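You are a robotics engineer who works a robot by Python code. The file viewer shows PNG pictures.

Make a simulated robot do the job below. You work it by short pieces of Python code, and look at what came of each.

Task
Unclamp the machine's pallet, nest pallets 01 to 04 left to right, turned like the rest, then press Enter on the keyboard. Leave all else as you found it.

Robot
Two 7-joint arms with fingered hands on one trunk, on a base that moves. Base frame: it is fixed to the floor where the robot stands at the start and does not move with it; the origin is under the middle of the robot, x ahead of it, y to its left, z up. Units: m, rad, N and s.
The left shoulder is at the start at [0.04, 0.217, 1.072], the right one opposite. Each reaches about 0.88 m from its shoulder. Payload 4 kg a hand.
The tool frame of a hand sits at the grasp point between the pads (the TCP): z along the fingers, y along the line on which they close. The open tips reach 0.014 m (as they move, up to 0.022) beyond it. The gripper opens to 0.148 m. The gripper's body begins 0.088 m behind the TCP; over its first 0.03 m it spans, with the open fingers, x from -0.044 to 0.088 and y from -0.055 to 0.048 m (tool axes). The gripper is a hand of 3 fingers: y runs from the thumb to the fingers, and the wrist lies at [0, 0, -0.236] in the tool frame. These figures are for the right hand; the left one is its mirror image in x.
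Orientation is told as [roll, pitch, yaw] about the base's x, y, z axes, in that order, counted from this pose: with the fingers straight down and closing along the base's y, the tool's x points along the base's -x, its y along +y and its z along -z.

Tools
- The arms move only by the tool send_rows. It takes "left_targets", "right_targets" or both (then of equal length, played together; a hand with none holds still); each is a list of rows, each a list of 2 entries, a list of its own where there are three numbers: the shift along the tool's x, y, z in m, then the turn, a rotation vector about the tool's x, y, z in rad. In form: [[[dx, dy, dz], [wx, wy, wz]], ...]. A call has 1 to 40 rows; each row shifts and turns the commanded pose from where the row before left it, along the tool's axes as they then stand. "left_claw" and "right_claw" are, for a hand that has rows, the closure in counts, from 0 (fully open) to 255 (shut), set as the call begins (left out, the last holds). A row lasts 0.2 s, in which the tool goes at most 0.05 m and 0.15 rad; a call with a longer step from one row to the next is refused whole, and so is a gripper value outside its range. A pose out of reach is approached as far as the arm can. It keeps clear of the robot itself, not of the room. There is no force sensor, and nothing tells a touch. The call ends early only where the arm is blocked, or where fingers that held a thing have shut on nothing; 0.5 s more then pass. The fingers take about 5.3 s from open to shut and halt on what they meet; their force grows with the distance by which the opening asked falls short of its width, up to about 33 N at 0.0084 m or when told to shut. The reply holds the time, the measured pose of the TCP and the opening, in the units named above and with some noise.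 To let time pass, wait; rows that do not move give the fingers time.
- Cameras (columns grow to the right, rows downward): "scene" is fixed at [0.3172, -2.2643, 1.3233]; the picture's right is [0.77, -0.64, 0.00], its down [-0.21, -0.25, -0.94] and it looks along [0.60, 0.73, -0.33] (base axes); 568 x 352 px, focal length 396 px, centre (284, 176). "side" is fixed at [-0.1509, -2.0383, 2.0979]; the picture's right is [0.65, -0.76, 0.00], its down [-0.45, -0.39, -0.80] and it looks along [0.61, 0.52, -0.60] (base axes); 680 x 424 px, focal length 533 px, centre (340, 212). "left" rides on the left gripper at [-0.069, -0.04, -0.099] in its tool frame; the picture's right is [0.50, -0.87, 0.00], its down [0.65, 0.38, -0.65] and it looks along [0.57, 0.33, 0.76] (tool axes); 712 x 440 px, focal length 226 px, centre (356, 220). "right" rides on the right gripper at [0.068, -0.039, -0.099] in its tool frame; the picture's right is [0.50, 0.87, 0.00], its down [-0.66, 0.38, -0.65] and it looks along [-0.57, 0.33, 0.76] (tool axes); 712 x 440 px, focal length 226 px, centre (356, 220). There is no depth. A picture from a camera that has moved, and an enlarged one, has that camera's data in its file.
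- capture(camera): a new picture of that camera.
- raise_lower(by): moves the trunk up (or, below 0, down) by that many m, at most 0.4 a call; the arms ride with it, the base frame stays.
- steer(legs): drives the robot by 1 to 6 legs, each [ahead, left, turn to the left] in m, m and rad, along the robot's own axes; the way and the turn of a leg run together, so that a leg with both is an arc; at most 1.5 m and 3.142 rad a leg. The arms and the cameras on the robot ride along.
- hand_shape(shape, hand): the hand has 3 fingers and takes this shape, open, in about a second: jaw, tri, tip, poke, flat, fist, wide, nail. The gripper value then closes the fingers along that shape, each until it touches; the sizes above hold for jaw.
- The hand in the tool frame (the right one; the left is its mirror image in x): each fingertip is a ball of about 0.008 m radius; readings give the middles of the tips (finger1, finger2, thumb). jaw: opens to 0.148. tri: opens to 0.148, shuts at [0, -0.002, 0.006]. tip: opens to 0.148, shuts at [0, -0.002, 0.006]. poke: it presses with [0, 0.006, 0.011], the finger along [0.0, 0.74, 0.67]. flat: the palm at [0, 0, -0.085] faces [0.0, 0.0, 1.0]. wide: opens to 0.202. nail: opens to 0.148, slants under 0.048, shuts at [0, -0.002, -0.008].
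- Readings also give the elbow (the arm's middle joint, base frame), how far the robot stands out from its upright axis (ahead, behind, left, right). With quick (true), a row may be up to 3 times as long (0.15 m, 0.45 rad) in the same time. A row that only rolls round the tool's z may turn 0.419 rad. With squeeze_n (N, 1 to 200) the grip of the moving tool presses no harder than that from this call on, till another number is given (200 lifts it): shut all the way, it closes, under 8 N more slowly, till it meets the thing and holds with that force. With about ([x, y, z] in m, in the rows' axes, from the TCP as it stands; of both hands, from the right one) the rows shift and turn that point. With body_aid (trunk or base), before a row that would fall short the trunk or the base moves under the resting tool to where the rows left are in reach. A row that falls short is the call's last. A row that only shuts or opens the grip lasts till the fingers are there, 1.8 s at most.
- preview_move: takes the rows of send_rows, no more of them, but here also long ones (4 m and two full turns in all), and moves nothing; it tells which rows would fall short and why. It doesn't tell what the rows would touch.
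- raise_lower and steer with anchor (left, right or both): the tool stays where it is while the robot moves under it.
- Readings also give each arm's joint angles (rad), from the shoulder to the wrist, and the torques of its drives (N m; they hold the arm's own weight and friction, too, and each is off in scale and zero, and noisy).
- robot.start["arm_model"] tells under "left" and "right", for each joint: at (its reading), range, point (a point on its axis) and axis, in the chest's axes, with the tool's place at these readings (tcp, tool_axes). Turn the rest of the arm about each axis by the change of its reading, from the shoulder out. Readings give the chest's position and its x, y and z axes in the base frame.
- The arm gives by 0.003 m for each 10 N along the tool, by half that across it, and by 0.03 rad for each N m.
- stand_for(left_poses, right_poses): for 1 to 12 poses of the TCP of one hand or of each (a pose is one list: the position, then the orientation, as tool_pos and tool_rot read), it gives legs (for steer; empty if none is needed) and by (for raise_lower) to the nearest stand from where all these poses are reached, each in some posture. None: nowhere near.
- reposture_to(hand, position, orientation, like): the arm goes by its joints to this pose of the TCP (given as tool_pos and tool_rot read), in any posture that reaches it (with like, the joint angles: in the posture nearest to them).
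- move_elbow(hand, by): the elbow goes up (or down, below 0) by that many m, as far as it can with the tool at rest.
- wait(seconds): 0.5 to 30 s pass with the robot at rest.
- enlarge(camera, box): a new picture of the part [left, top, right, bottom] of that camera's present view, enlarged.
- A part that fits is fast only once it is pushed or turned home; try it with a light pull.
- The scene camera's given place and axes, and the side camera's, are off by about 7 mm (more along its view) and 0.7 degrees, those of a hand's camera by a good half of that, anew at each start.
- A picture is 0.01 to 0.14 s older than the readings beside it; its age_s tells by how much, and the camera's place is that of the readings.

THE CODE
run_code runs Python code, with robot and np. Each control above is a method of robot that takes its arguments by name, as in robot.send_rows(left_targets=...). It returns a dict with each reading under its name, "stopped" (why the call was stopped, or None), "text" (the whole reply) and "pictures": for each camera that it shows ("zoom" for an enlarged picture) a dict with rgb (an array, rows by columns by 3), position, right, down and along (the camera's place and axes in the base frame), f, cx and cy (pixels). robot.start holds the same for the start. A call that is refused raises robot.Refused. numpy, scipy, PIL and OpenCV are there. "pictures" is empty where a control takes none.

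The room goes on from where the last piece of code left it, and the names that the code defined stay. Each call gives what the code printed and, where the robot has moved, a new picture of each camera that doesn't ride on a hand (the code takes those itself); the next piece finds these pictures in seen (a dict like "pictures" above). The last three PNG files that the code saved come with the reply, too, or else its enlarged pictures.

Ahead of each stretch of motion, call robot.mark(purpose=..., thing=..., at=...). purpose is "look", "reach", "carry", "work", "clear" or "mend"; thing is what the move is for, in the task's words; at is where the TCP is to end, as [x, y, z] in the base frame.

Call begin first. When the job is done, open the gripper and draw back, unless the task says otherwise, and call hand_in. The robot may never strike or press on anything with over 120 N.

Request:
begin()

```text
The code runs in /workdir/runs/start0.
t: 0.0
left_tool_pos: [0.3999, 0.3478, 1.1143]
left_tool_rot: [-0.003, 0.0, 0.001]
left_finger_gap: 0.1479
left_shape: jaw
left_fingertips: [[-0.0703, 0.0406, 0.0062], [0.0715, 0.0408, 0.0055], [-0.0001, -0.0823, 0.0063]]
left_joint angles: [2.36, 0.99, -1.751, 1.716, -2.126, 2.604, -1.843]
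left_joint torques: [11.56, -6.13, 8.11, -2.25, 0.09, -0.03, 0.19]
left_elbow: [0.2008, 0.505, 1.2286]
right_tool_pos: [0.3829, -0.0102, 1.215]
right_tool_rot: [-0.001, 0.001, 0.0]
right_finger_gap: 0.148
right_shape: jaw
right_fingertips: [[0.0716, 0.0407, 0.0068], [-0.0707, 0.0409, 0.0064], [0.0002, -0.0822, 0.0059]]
right_joint angles: [2.354, 0.175, -1.463, 1.314, -1.854, 2.536, 1.887]
right_joint torques: [13.74, 2.08, 4.11, -3.24, 0.11, 0.04, 0.04]
right_elbow: [0.2963, -0.2502, 1.3332]
trunk travel left (down, up): [-0.242, 0.264]
robot x, y, heading: [-0.0002, 0.0006, 0.002]
stands out: [0.495, 0.276, 0.579, 0.317]
chest position: [0.0046, 0.002, 1.0712]
chest axes: [[1.0, 0.0, -0.0038], [0.0, 1.0, -0.0015], [0.0038, 0.0015, 1.0]]
at 0 s; pictures: scene, side
```

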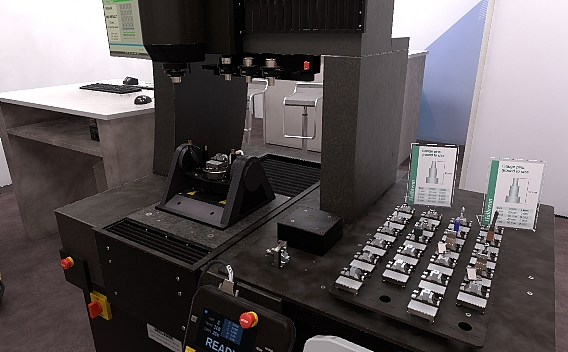

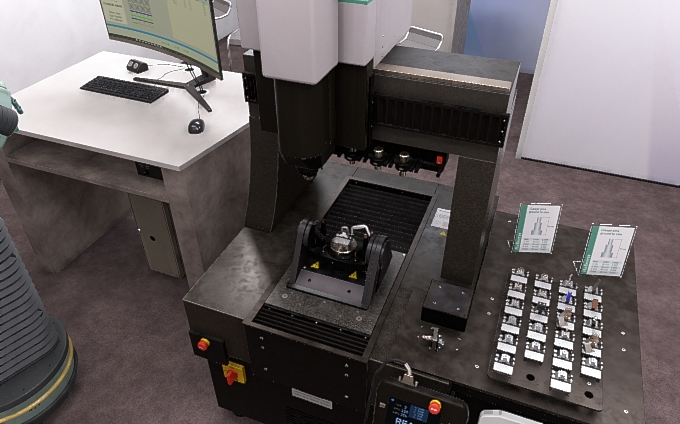

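```python
print(robot.start.keys())
for k,v in robot.start['pictures'].items():
    print(k,{a:b for a,b in v.items() if a!='rgb'})
print(robot.start['arm_model'])
r=robot.enlarge(camera='side',box=[480,250,630,410])
r=robot.enlarge(camera='side',box=[280,200,410,320])
r=robot.enlarge(camera='scene',box=[320,190,520,350])
print(r['pictures']['zoom']['rgb'].shape)
```

```text
dict_keys(['stopped', 'text', 't', 'left_tool_pos', 'left_tool_rot', 'left_finger_gap', 'left_shape', 'left_fingertips', 'left_joint angles', 'left_joint torques', 'left_elbow', 'right_tool_pos', 'right_tool_rot', 'right_finger_gap', 'right_shape', 'right_fingertips', 'right_joint angles', 'right_joint torques', 'right_elbow', 'trunk travel left (down, up)', 'robot x, y, heading', 'stands out', 'chest position', 'chest axes', 'pictures', 'arm_model'])
scene {'position': array([ 0.3172, -2.2643,  1.3233]), 'right': array([ 0.7691, -0.6391,  0.    ]), 'down': array([-0.2105, -0.2534, -0.9442]), 'along': array([ 0.6034,  0.7262, -0.3294]), 'f': 396.4, 'cx': 284.0, 'cy': 176.0, 'age_s': 0.08}
right {'position': array([ 0.3133, -0.0491,  1.3162]), 'right': array([-4.995e-01,  8.663e-01, -1.000e-04]), 'down': array([0.6568, 0.3787, 0.652 ]), 'along': array([ 0.5649,  0.3256, -0.7582]), 'f': 226.2, 'cx': 356.0, 'cy': 220.0, 'age_s': 0.027}
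left {'position': array([0.4675, 0.3084, 1.2133]), 'right': array([-5.001e-01, -8.659e-01,  8.000e-04]), 'down': array([-0.6534,  0.378 ,  0.6559]), 'along': array([-0.5683,  0.3274, -0.7549]), 'f': 226.2, 'cx': 356.0, 'cy': 220.0, 'age_s': 0.044}
side {'position': array([-0.1509, -2.0383,  2.0979]), 'right': array([ 0.6512, -0.7589,  0.    ]), 'down': array([-0.4532, -0.3889, -0.8021]), 'along': array([ 0.6087,  0.5224, -0.5972]), 'f': 533.1, 'cx': 340.0, 'cy': 212.0, 'age_s': 0.116}
{'left': {'at': [2.36003, 0.9889, -1.75144, 1.71618, -2.12633, 2.60403, -1.84377], 'range': [[-1.15192, 2.96706], [-0.40143, 2.56563], [-2.56563, 2.56563], [0.03491, 2.51327], [-2.86234, 2.86234], [-2.86234, 2.86234], [-3.00197, 3.00197]], 'point': [[0.0359, 0.1448, 0.0012], [0.0359, 0.2149, 0.0013], [0.0782, 0.3064, 0.0443], [0.198, 0.5035, 0.1586], [0.2695, 0.4677, 0.2075], [0.3907, 0.3436, 0.2825], [0.391, 0.3437, 0.2275]], 'axis': [[0.0, -1.0, -0.0015], [-0.7124, -0.0011, 0.7017], [-0.3857, -0.8348, -0.3928], [0.5955, 0.0999, -0.7971], [-0.6414, 0.6566, -0.3969], [-0.2369, 0.8328, 0.5003], [-0.0067, -0.0021, 1.0]], 'slides': [False, False, False, False, False, False, False], 'tcp': [0.3923, 0.3441, 0.0468], 'tool_axes': [[-1.0, 0.0, -0.0067], [0.0, 1.0, 0.0021], [0.0067, 0.0021, -1.0]]}, 'right': {'at': [2.3541, 0.17488, -1.46311, 1.31423, -1.85284, 2.53631, 1.88757], 'range': [[-1.15192, 2.96706], [-0.40143, 2.56563], [-2.56563, 2.56563], [0.03491, 2.51327], [-2.86234, 2.86234], [-2.86234, 2.86234], [-3.00197, 3.00197]], 'point': [[0.0359, -0.1481, 0.0007], [0.0359, -0.2182, 0.0006], [0.1121, -0.2374, 0.077], [0.2912, -0.2527, 0.2613], [0.3307, -0.1851, 0.313], [0.3724, -0.0147, 0.3829], [0.3727, -0.0145, 0.3279]], 'axis': [[0.0, -1.0, -0.0015], [0.7083, 0.0011, -0.7059], [0.6951, -0.1751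, 0.6973], [-0.7174, -0.1069, 0.6884], [0.2209, 0.9023, 0.3703], [-0.2661, 0.8245, -0.4994], [0.0059, 0.0028, -1.0]], 'slides': [False, False, False, False, False, False, False], 'tcp': [0.3738, -0.014, 0.1472], 'tool_axes': [[-1.0, 0.0008, -0.0059], [0.0008, 1.0, 0.0028], [0.0059, 0.0028, -1.0]]}}
(352, 568, 3)
at 0 s; pictures: 002_zoom.png, 003_zoom.png, 004_zoom.png
```

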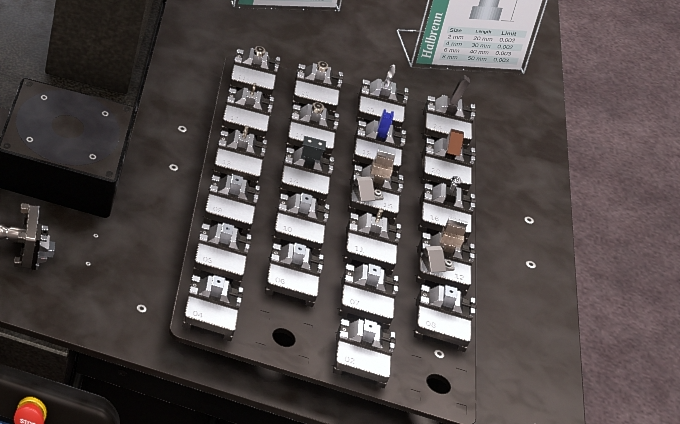

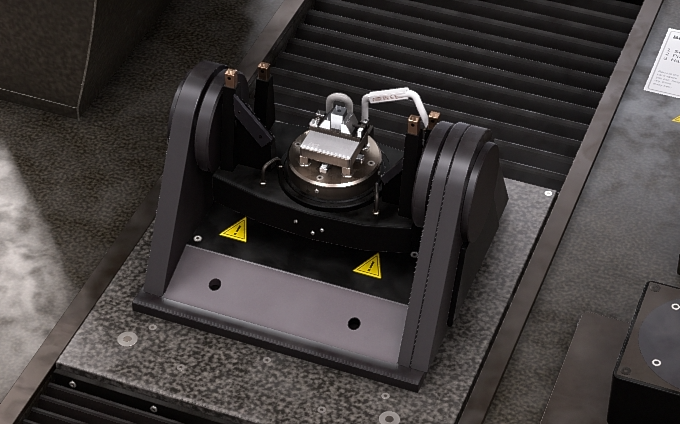

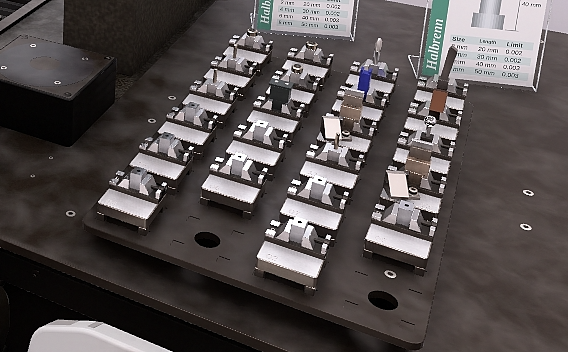

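```python
r=robot.enlarge(camera='side',box=[315,215,385,265])
r=robot.enlarge(camera='side',box=[405,315,465,360])
r=robot.enlarge(camera='side',box=[415,195,475,240])
```

```text
at 0 s; pictures: 005_zoom.png, 006_zoom.png, 007_zoom.png
```

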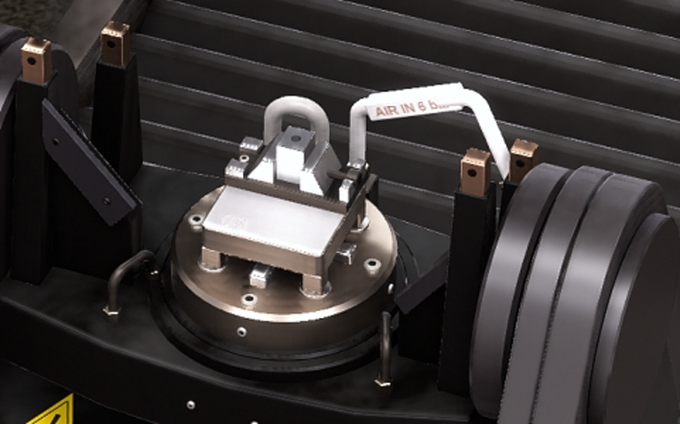

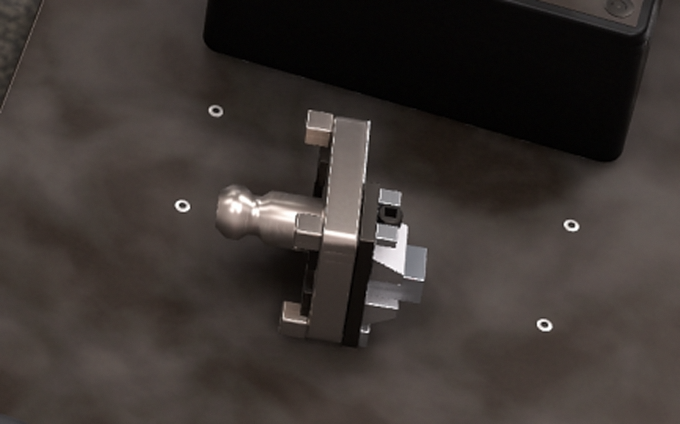

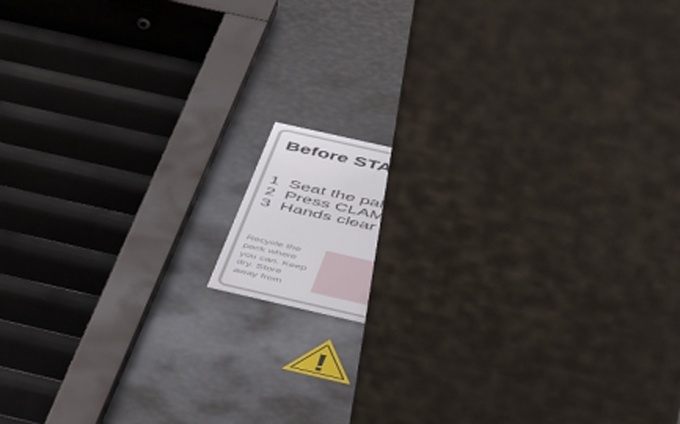

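```python
r=robot.enlarge(camera='scene',box=[180,135,260,190])
r=robot.enlarge(camera='scene',box=[245,230,315,275])
r=robot.enlarge(camera='scene',box=[180,270,310,352])
```

```text
at 0 s; pictures: 008_zoom.png, 009_zoom.png, 010_zoom.png
```

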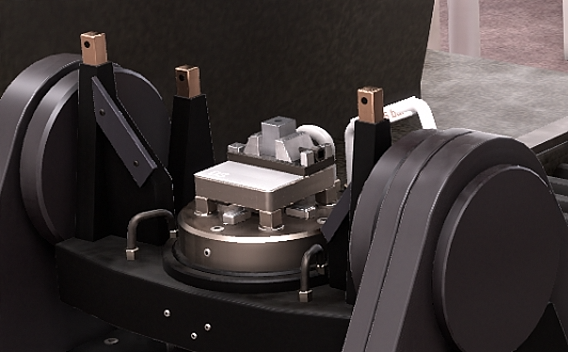

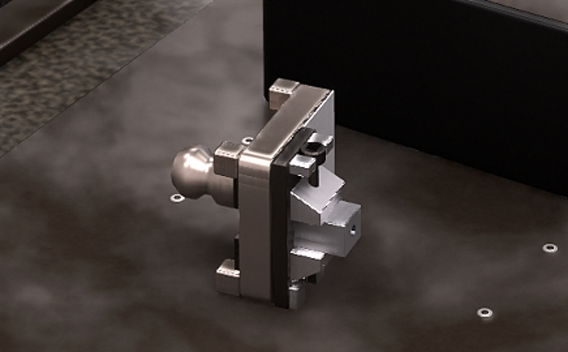

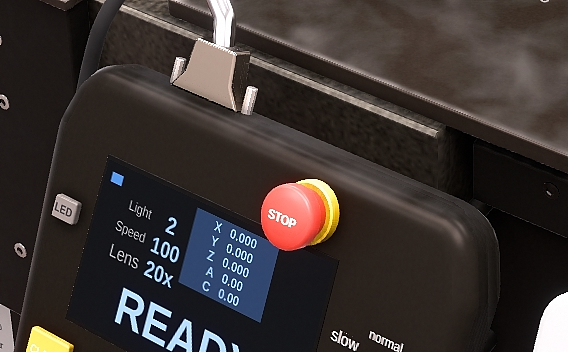

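```python
r=robot.enlarge(camera='side',box=[90,0,230,85])
r=robot.enlarge(camera='side',box=[70,60,180,120])
r=robot.enlarge(camera='scene',box=[70,0,180,110])
```

```text
at 0 s; pictures: 011_zoom.png, 012_zoom.png, 013_zoom.png
```

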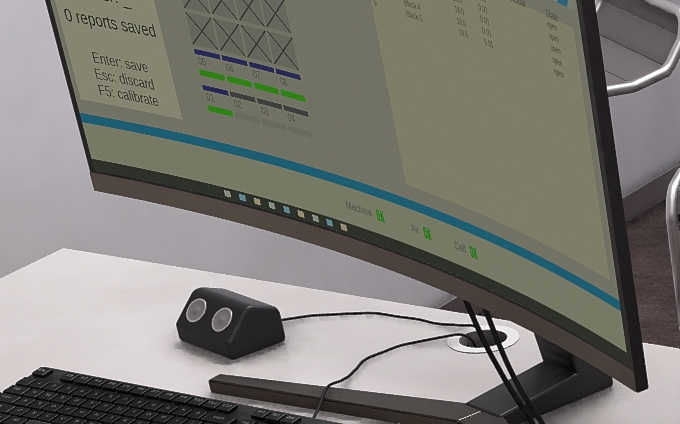

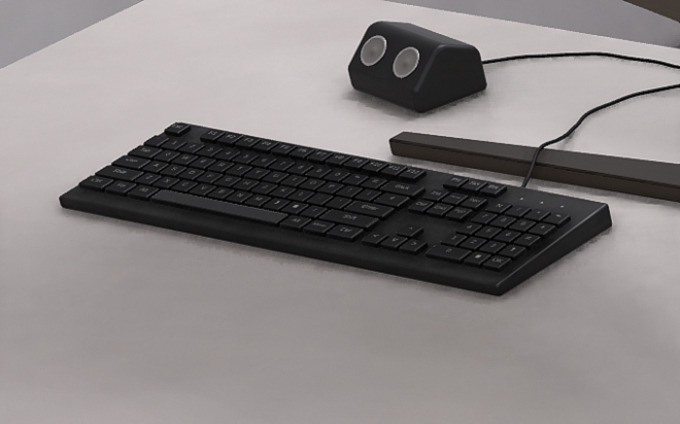

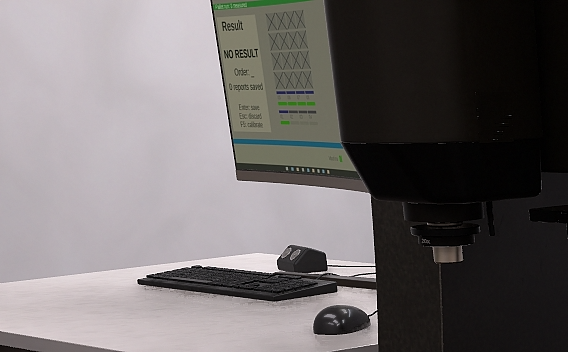

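```python
from PIL import Image
import cv2
def save(p,name,scale=1):
    im=Image.fromarray(p['rgb'])
    if scale!=1: im=im.resize((int(im.width*scale),int(im.height*scale)),Image.LANCZOS)
    im.save(name)
rl=robot.capture(camera='left'); rr=robot.capture(camera='right')
save(rl['pictures']['left'],'l.png',1.5); save(rr['pictures']['right'],'r.png',1.5)
r=robot.enlarge(camera='side',box=[350,350,480,424]); save(r['pictures']['zoom'],'z.png')
print({a:b for a,b in r['pictures']['zoom'].items() if a!='rgb'})
```

```text
{'position': array([-0.1509, -2.0383,  2.0979]), 'right': array([ 0.6512, -0.7589,  0.    ]), 'down': array([-0.4532, -0.3889, -0.8021]), 'along': array([ 0.6087,  0.5224, -0.5972]), 'f': 2788.3, 'cx': -52.3, 'cy': -684.9, 'age_s': 0.116}
at 0 s; pictures: l.png, r.png, z.png
```

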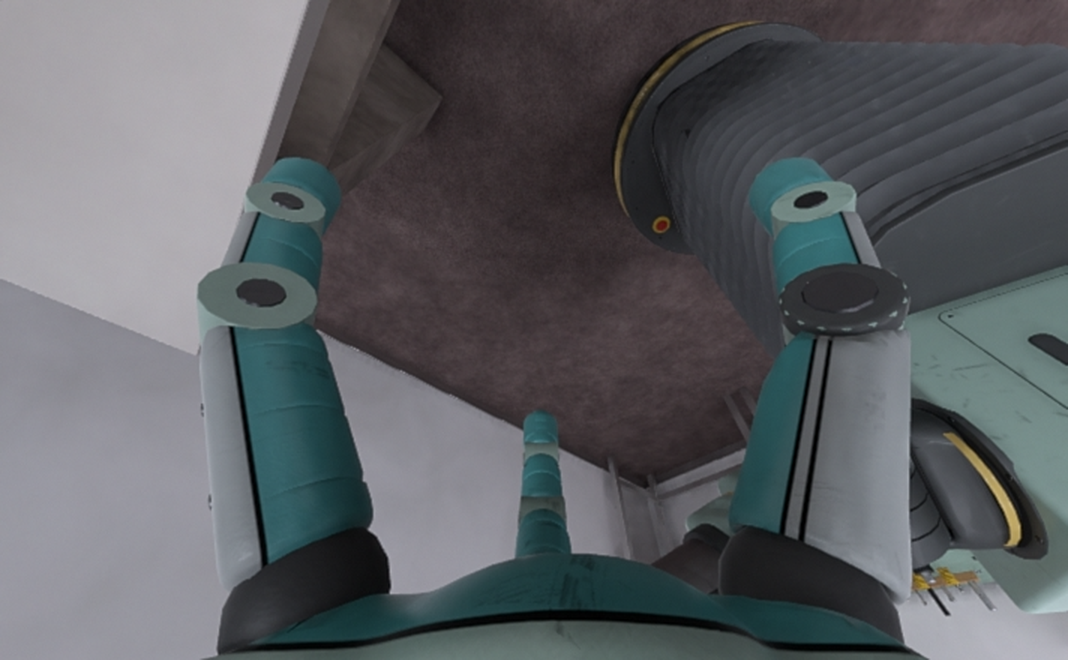

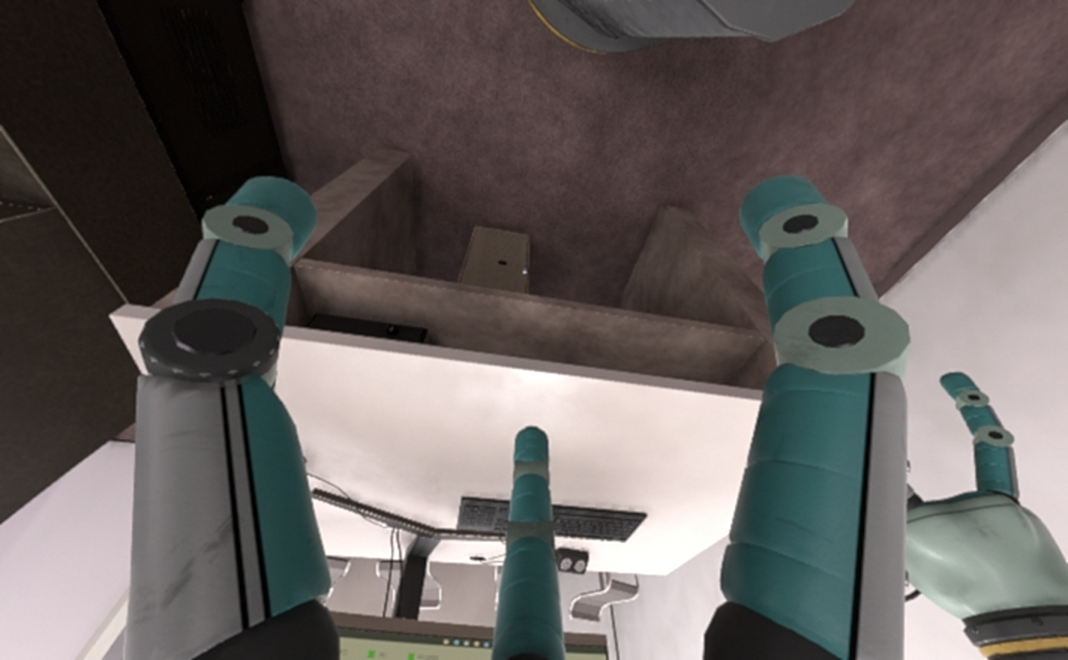

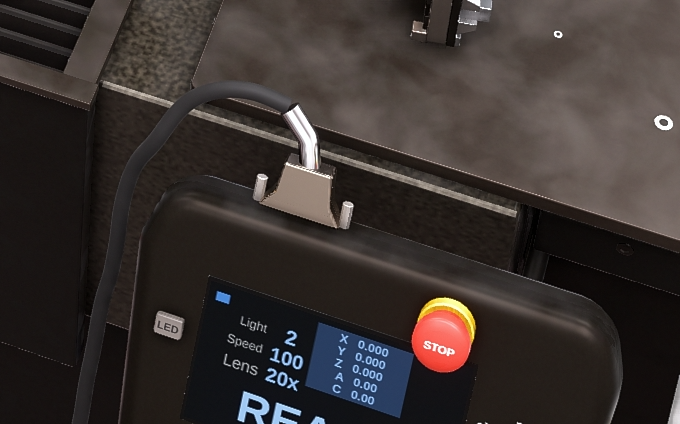

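```python
np.set_printoptions(precision=4,suppress=True,linewidth=160)
from scipy.spatial.transform import Rotation as Rot
def Z(cam,box,name=None):
    p=robot.enlarge(camera=cam,box=list(map(float,box)))['pictures']['zoom']
    if name: save(p,name)
    return p
def ray(p,u,v):
    d=np.array(p['along'])+(u-p['cx'])/p['f']*np.array(p['right'])+(v-p['cy'])/p['f']*np.array(p['down'])
    return np.array(p['position'],float),d/np.linalg.norm(d)
def tri(*obs):
    A=np.zeros((3,3));b=np.zeros(3);R=[]
    for p,u,v in obs:
        o,d=ray(p,u,v);M=np.eye(3)-np.outer(d,d);A+=M;b+=M@o;R.append((o,M))
    x=np.linalg.solve(A,b)
    return x,np.array([np.linalg.norm(M@(x-o)) for o,M in R])
def onz(p,u,v,z):
    o,d=ray(p,u,v);return o+d*(z-o[2])/d[2]
def proj(p,X):
    X=np.atleast_2d(X)-p['position']
    z=X@p['along']
    return np.stack([p['cx']+p['f']*(X@p['right'])/z,p['cy']+p['f']*(X@p['down'])/z],-1)
S=robot.start['pictures']['side'];C=robot.start['pictures']['scene']
sN=Z('side',[480,250,630,410]); cN=Z('scene',[320,190,520,350])
sM=Z('side',[315,215,385,265]); cM=Z('scene',[180,135,260,190])
sL=Z('side',[405,315,465,360]); cL=Z('scene',[245,230,315,275])
sP=Z('side',[350,350,480,424]); cP=Z('scene',[180,270,310,352])
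print('hole2',tri((sN,283.5,337),(cN,207,239.5)))
print('hole4',tri((sN,438.5,383.5),(cN,383,300)))
print('screw',tri((sN,439,354),(cN,391,274)))
print('mach top',tri((sM,296,137),(cM,278,122)))
print('post FL',tri((sM,35,46),(cM,93,36)))
print('post BL',tri((sM,116,29),(cM,187,67)))
print('post FR',tri((sM,477,157),(cM,370,90)))
print('lying ball',tri((sL,238,211),(cL,196,172)))
print('screw',tri((sL,182,206),(cL,177,198)))
print('screw',tri((sL,572,225),(cL,550,248)))
print('screw',tri((sL,544,325),(cL,485,313)))
print('stop',tri((sP,439,348),(cP,283,218)))
print('LED',tri((sP,167,327),(cP,63,211)))
print('estop mach',tri((S,202,345),(C,66,264)))
print('mouse',tri((S,196,126),(C,143,100)))
print('mach corner',tri((S,183,299),(C,55,210)))
save(S,'s.png',2);save(C,'c.png',2)
```

```text
hole2 (array([ 0.9556, -1.8359,  0.7735]), array([0.0076, 0.0076]))
hole4 (array([ 1.011 , -1.9896,  0.7699]), array([0.0079, 0.0079]))
screw (array([ 1.0476, -1.9773,  0.7722]), array([0.009, 0.009]))
mach top (array([ 0.9745, -1.1072,  0.9381]), array([0.013, 0.013]))
post FL (array([ 0.9132, -1.0193,  0.978 ]), array([0.0136, 0.0136]))
post BL (array([ 0.9726, -1.0105,  0.9484]), array([0.0144, 0.0144]))
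post FR (array([ 0.9748, -1.2006,  0.9759]), array([0.0126, 0.0126]))
lying ball (array([ 0.8778, -1.515 ,  0.7754]), array([0.0088, 0.0088]))
screw (array([ 0.8887, -1.4885,  0.7486]), array([0.0095, 0.0095]))
screw (array([ 0.969 , -1.5948,  0.7475]), array([0.0093, 0.0093]))
screw (array([ 0.9264, -1.6088,  0.746 ]), array([0.0089, 0.0089]))
stop (array([ 0.6979, -1.6671,  0.7428]), array([0.0059, 0.0059]))
LED (array([ 0.6446, -1.5255,  0.6853]), array([0.0066, 0.0066]))
estop mach (array([ 0.4932, -0.8337,  0.5615]), array([0.013, 0.013]))
mouse (array([ 1.0677, -0.1722,  1.0021]), array([0.0243, 0.0243]))
mach corner (array([ 0.503 , -0.76  ,  0.7415]), array([0.0136, 0.0136]))
at 0 s; pictures: s.png, c.png
```

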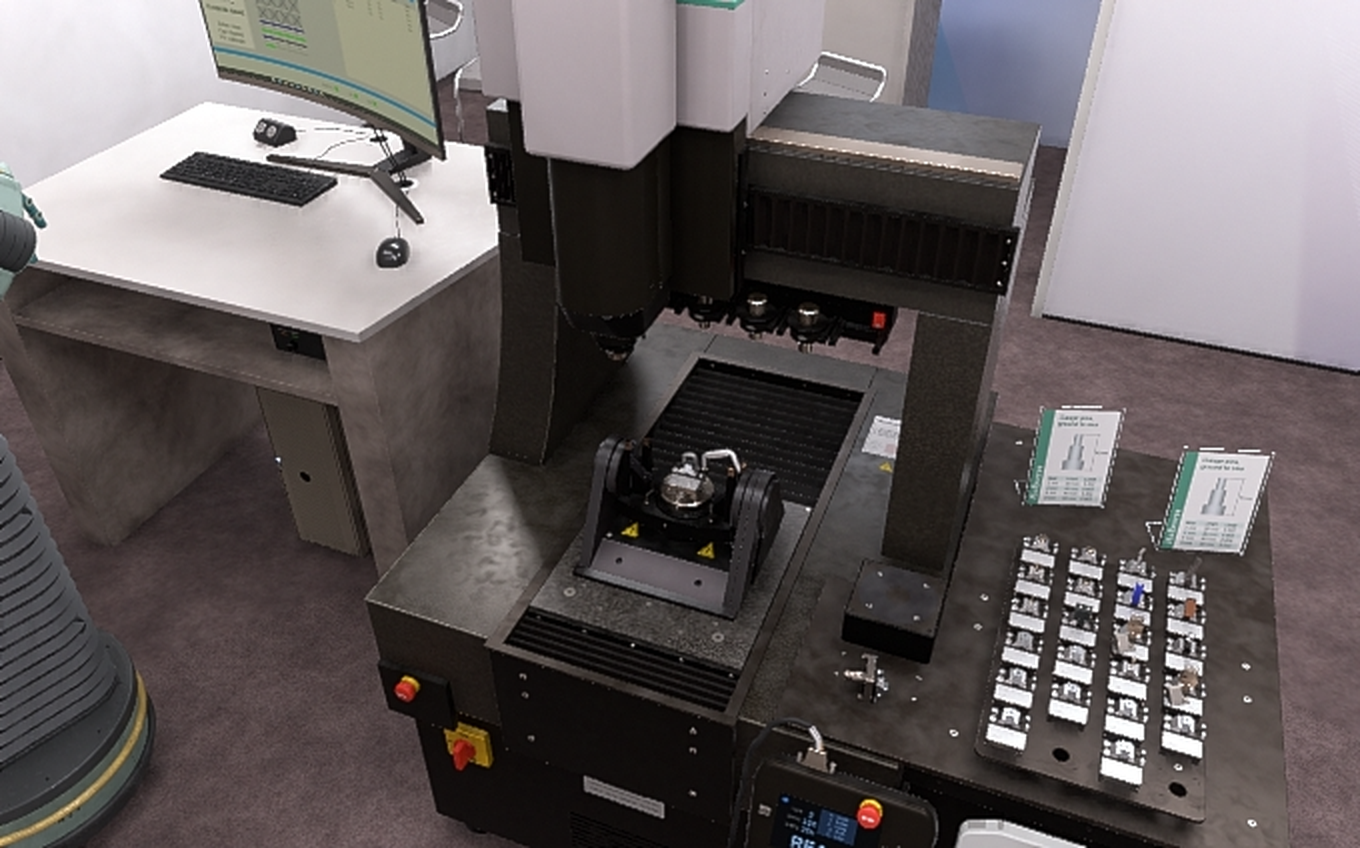

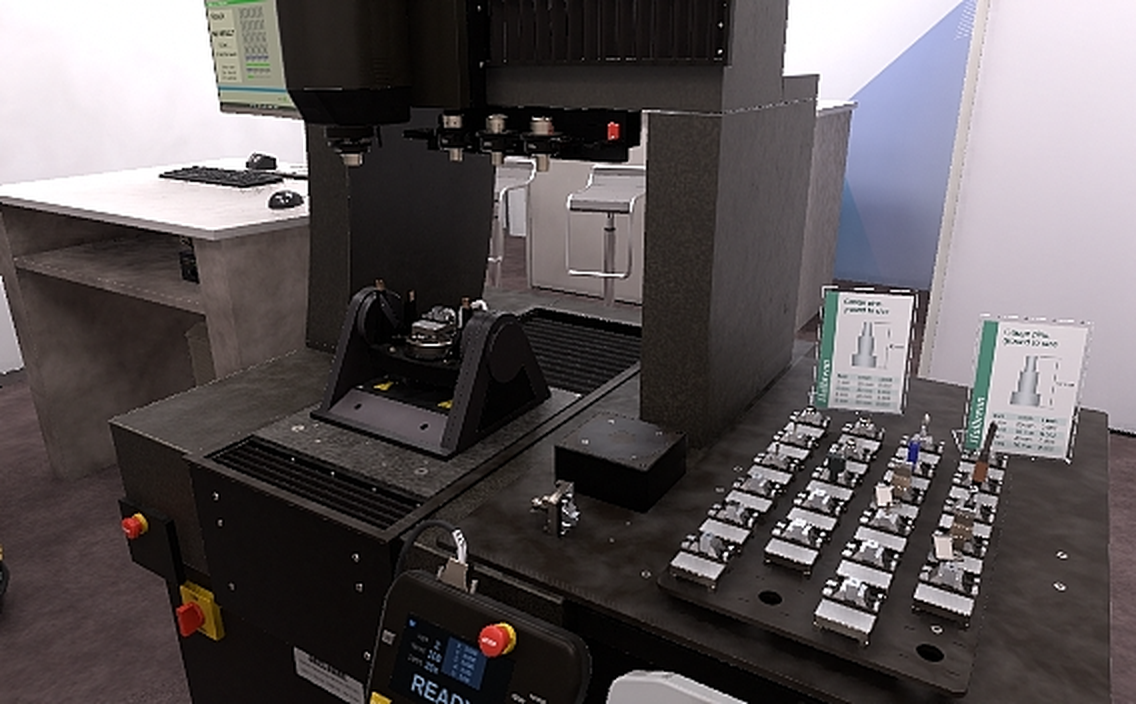

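```python
s1=Z('side',[485,345,545,385]); s3=Z('side',[540,360,600,400]); sM2=Z('side',[328,232,358,252])
```

```text
at 0 s; pictures: 025_zoom.png, 026_zoom.png, 027_zoom.png
```

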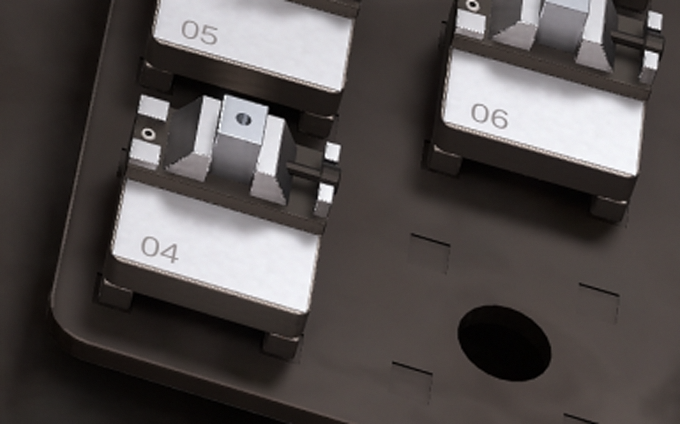

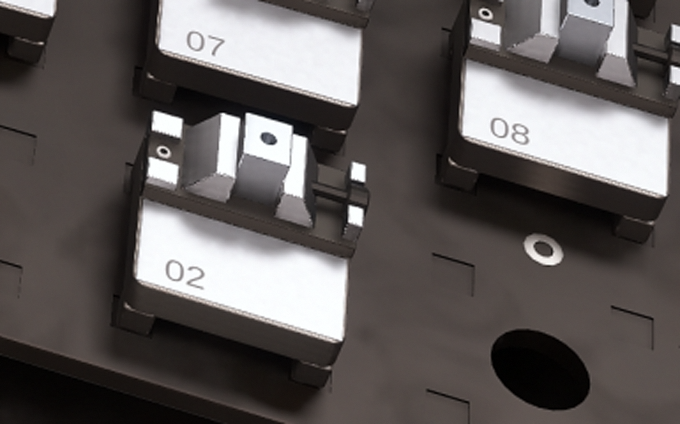

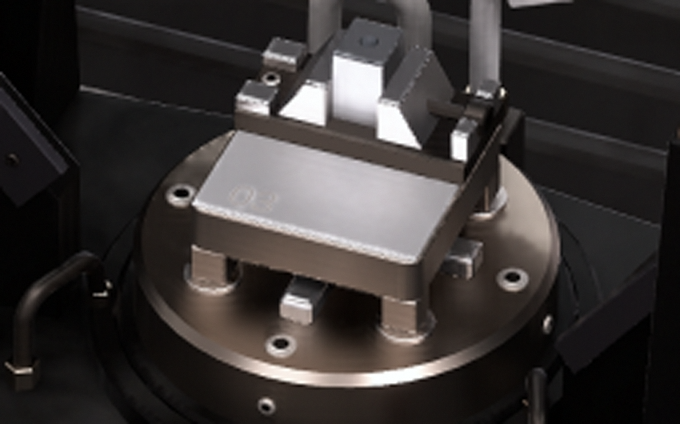

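```python
c1=Z('scene',[325,255,400,305]); c3=Z('scene',[400,280,480,335]); cM2=Z('scene',[200,150,235,175])
```

```text
at 0 s; pictures: 028_zoom.png, 029_zoom.png, 030_zoom.png
```

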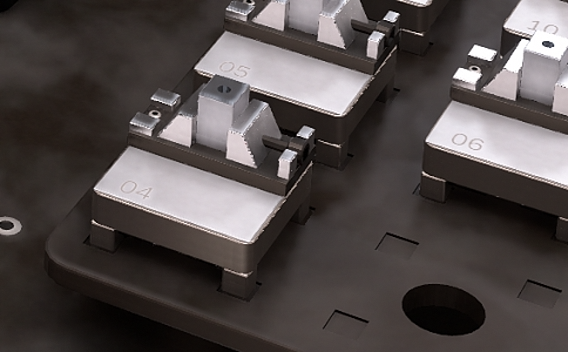

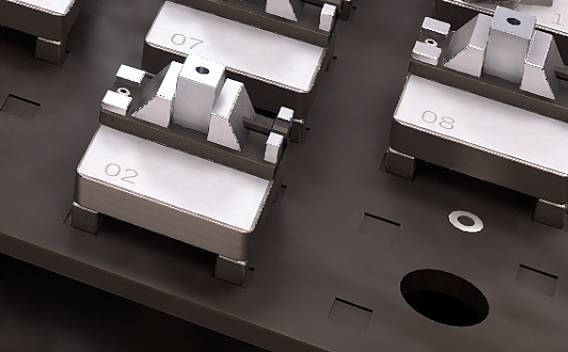

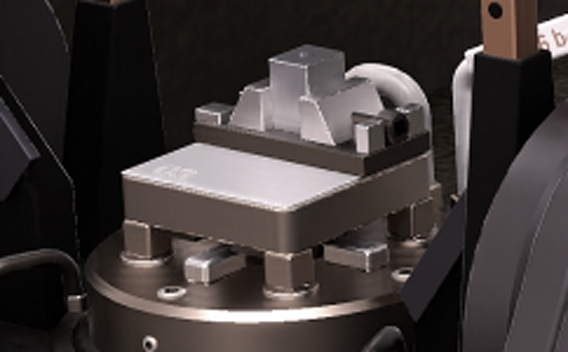

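```python
def mosaic(cam,base,k=6,region=None):
    H,W=base['rgb'].shape[:2]
    out=np.zeros((H*k,W*k,3),np.uint8)
    for i in range(k):
        for j in range(k):
            box=[j*W/k,i*H/k,(j+1)*W/k,(i+1)*H/k]
            p=Z(cam,box)
            s=base['f']*k/p['f']
            # map zoom px -> mosaic px
            M=np.array([[s,0,base['cx']*k-s*p['cx']+0.5*s-0.5],[0,s,base['cy']*k-s*p['cy']+0.5*s-0.5]])
            if i==1 and j<2: print(M)
            cv2.warpAffine(p['rgb'],M,(W*k,H*k),dst=out,borderMode=cv2.BORDER_TRANSPARENT)
    m=dict(base);m.update(rgb=out,f=base['f']*k,cx=base['cx']*k,cy=base['cy']*k)
    return m
import time
t0=time.time()
SM=mosaic('side',S);CM=mosaic('scene',C)
print(time.time()-t0)
def crop(p,box,scale=1,name=None,gamma=1.0):
    l,t,r_,b=[int(x) for x in box]
    im=p['rgb'][t:b,l:r_]
    if scale!=1: im=cv2.resize(im,None,fx=scale,fy=scale,interpolation=cv2.INTER_CUBIC if scale>1 else cv2.INTER_AREA)
    if gamma!=1: im=(255*(im/255.)**gamma).astype(np.uint8)
    q=dict(p);q.update(rgb=im,f=p['f']*scale,cx=(p['cx']-l)*scale,cy=(p['cy']-t)*scale)
    if name: save(q,name)
    return q
a=crop(SM,[2100,1150,4080,2544],0.65,'a.png',0.7)
b=crop(CM,[1100,1000,3408,2112],0.6,'b.png',0.7)
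c=crop(SM,[1000,700,2700,2300],0.7,'c.png',0.6)
```

```text
[[  0.9998   0.      -0.1536]
 [  0.       0.9998 423.9855]]
[[  1.0007   0.     679.7072]
 [  0.       1.0007 423.8435]]
[[  1.0003   0.       0.0987]
 [  0.       1.0003 351.9929]]
[[  0.9992   0.     568.2592]
 [  0.       0.9992 352.1323]]
43.943583488464355
at 0 s; pictures: a.png, b.png, c.png
```

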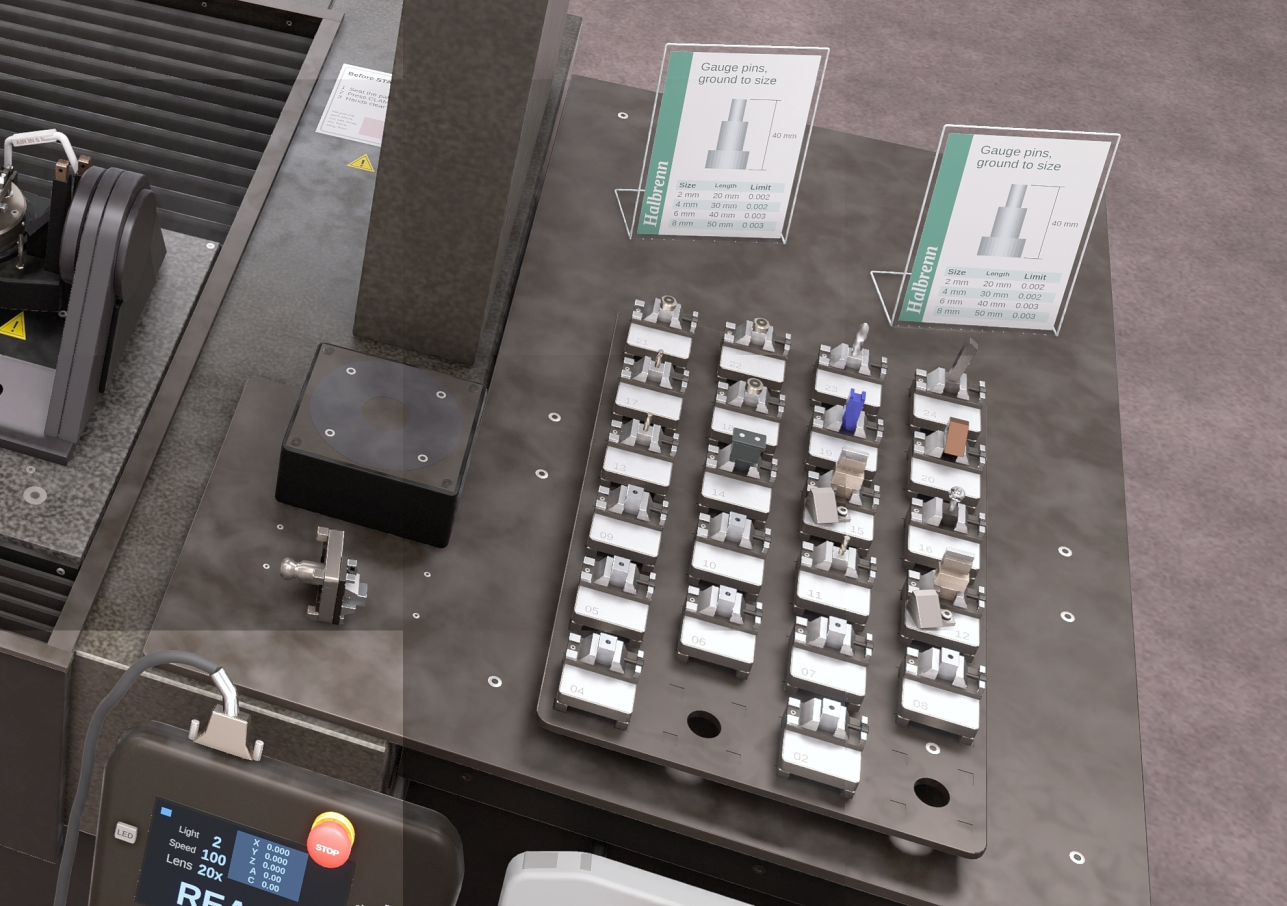

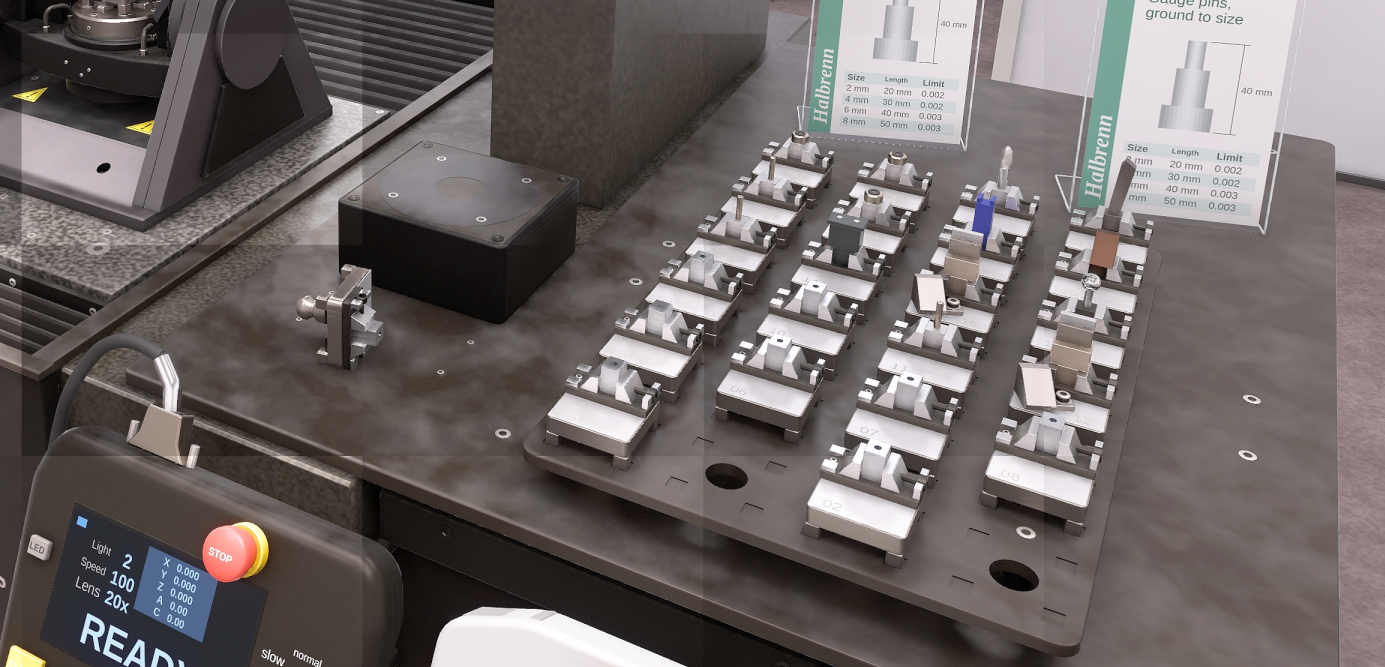

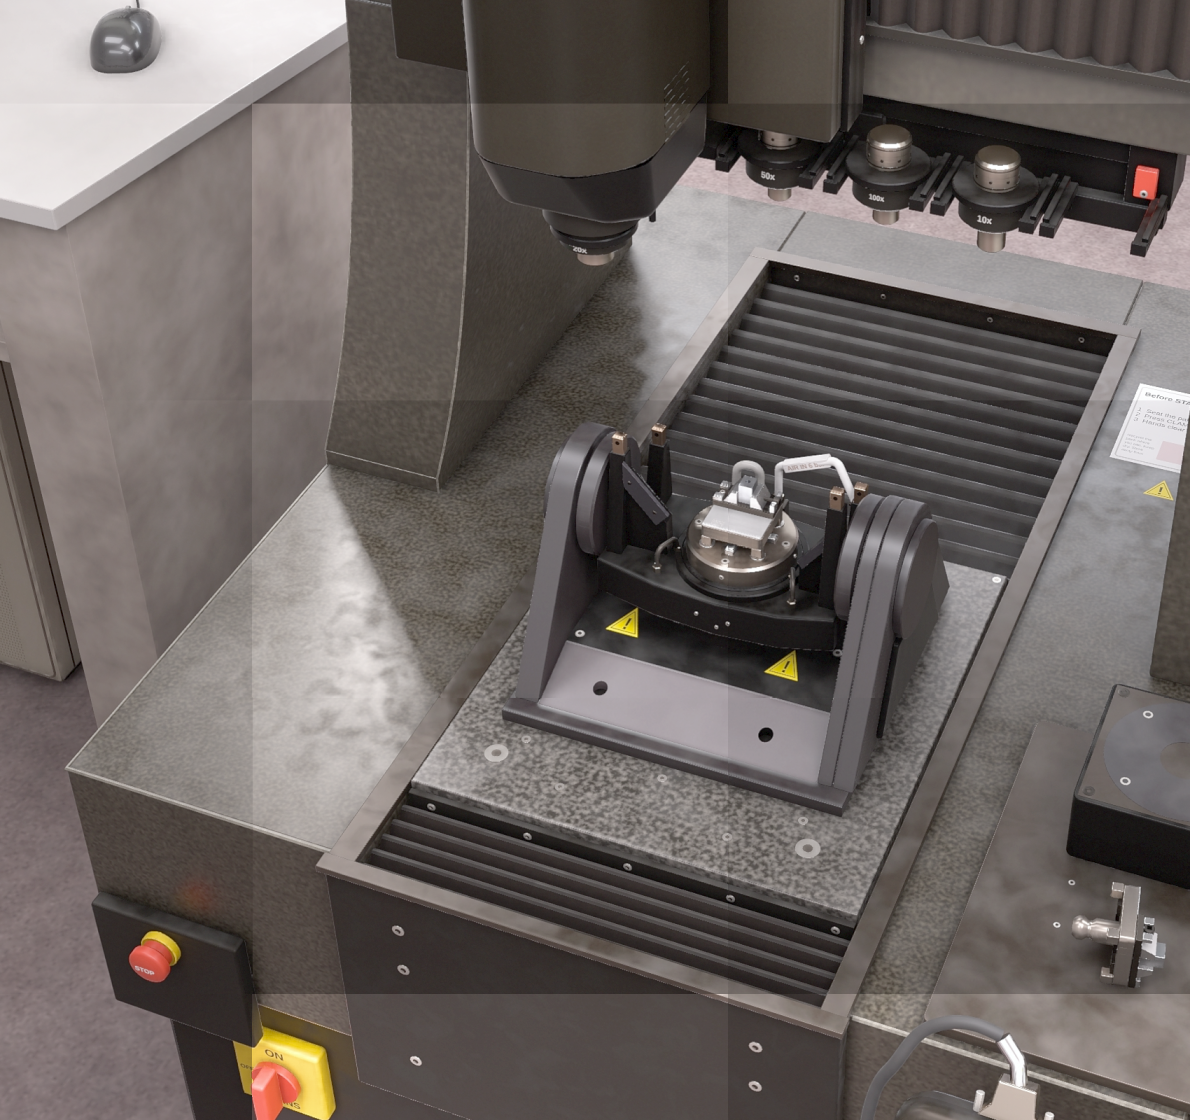

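```python
d=crop(CM,[250,200,1950,2112],0.7,'d.png',0.6)
e=crop(SM,[0,0,1600,1700],0.75,'e.png',0.8)
f=crop(CM,[0,0,1100,900],1.2,'f.png',0.8)
```

```text
at 0 s; pictures: d.png, e.png, f.png
```

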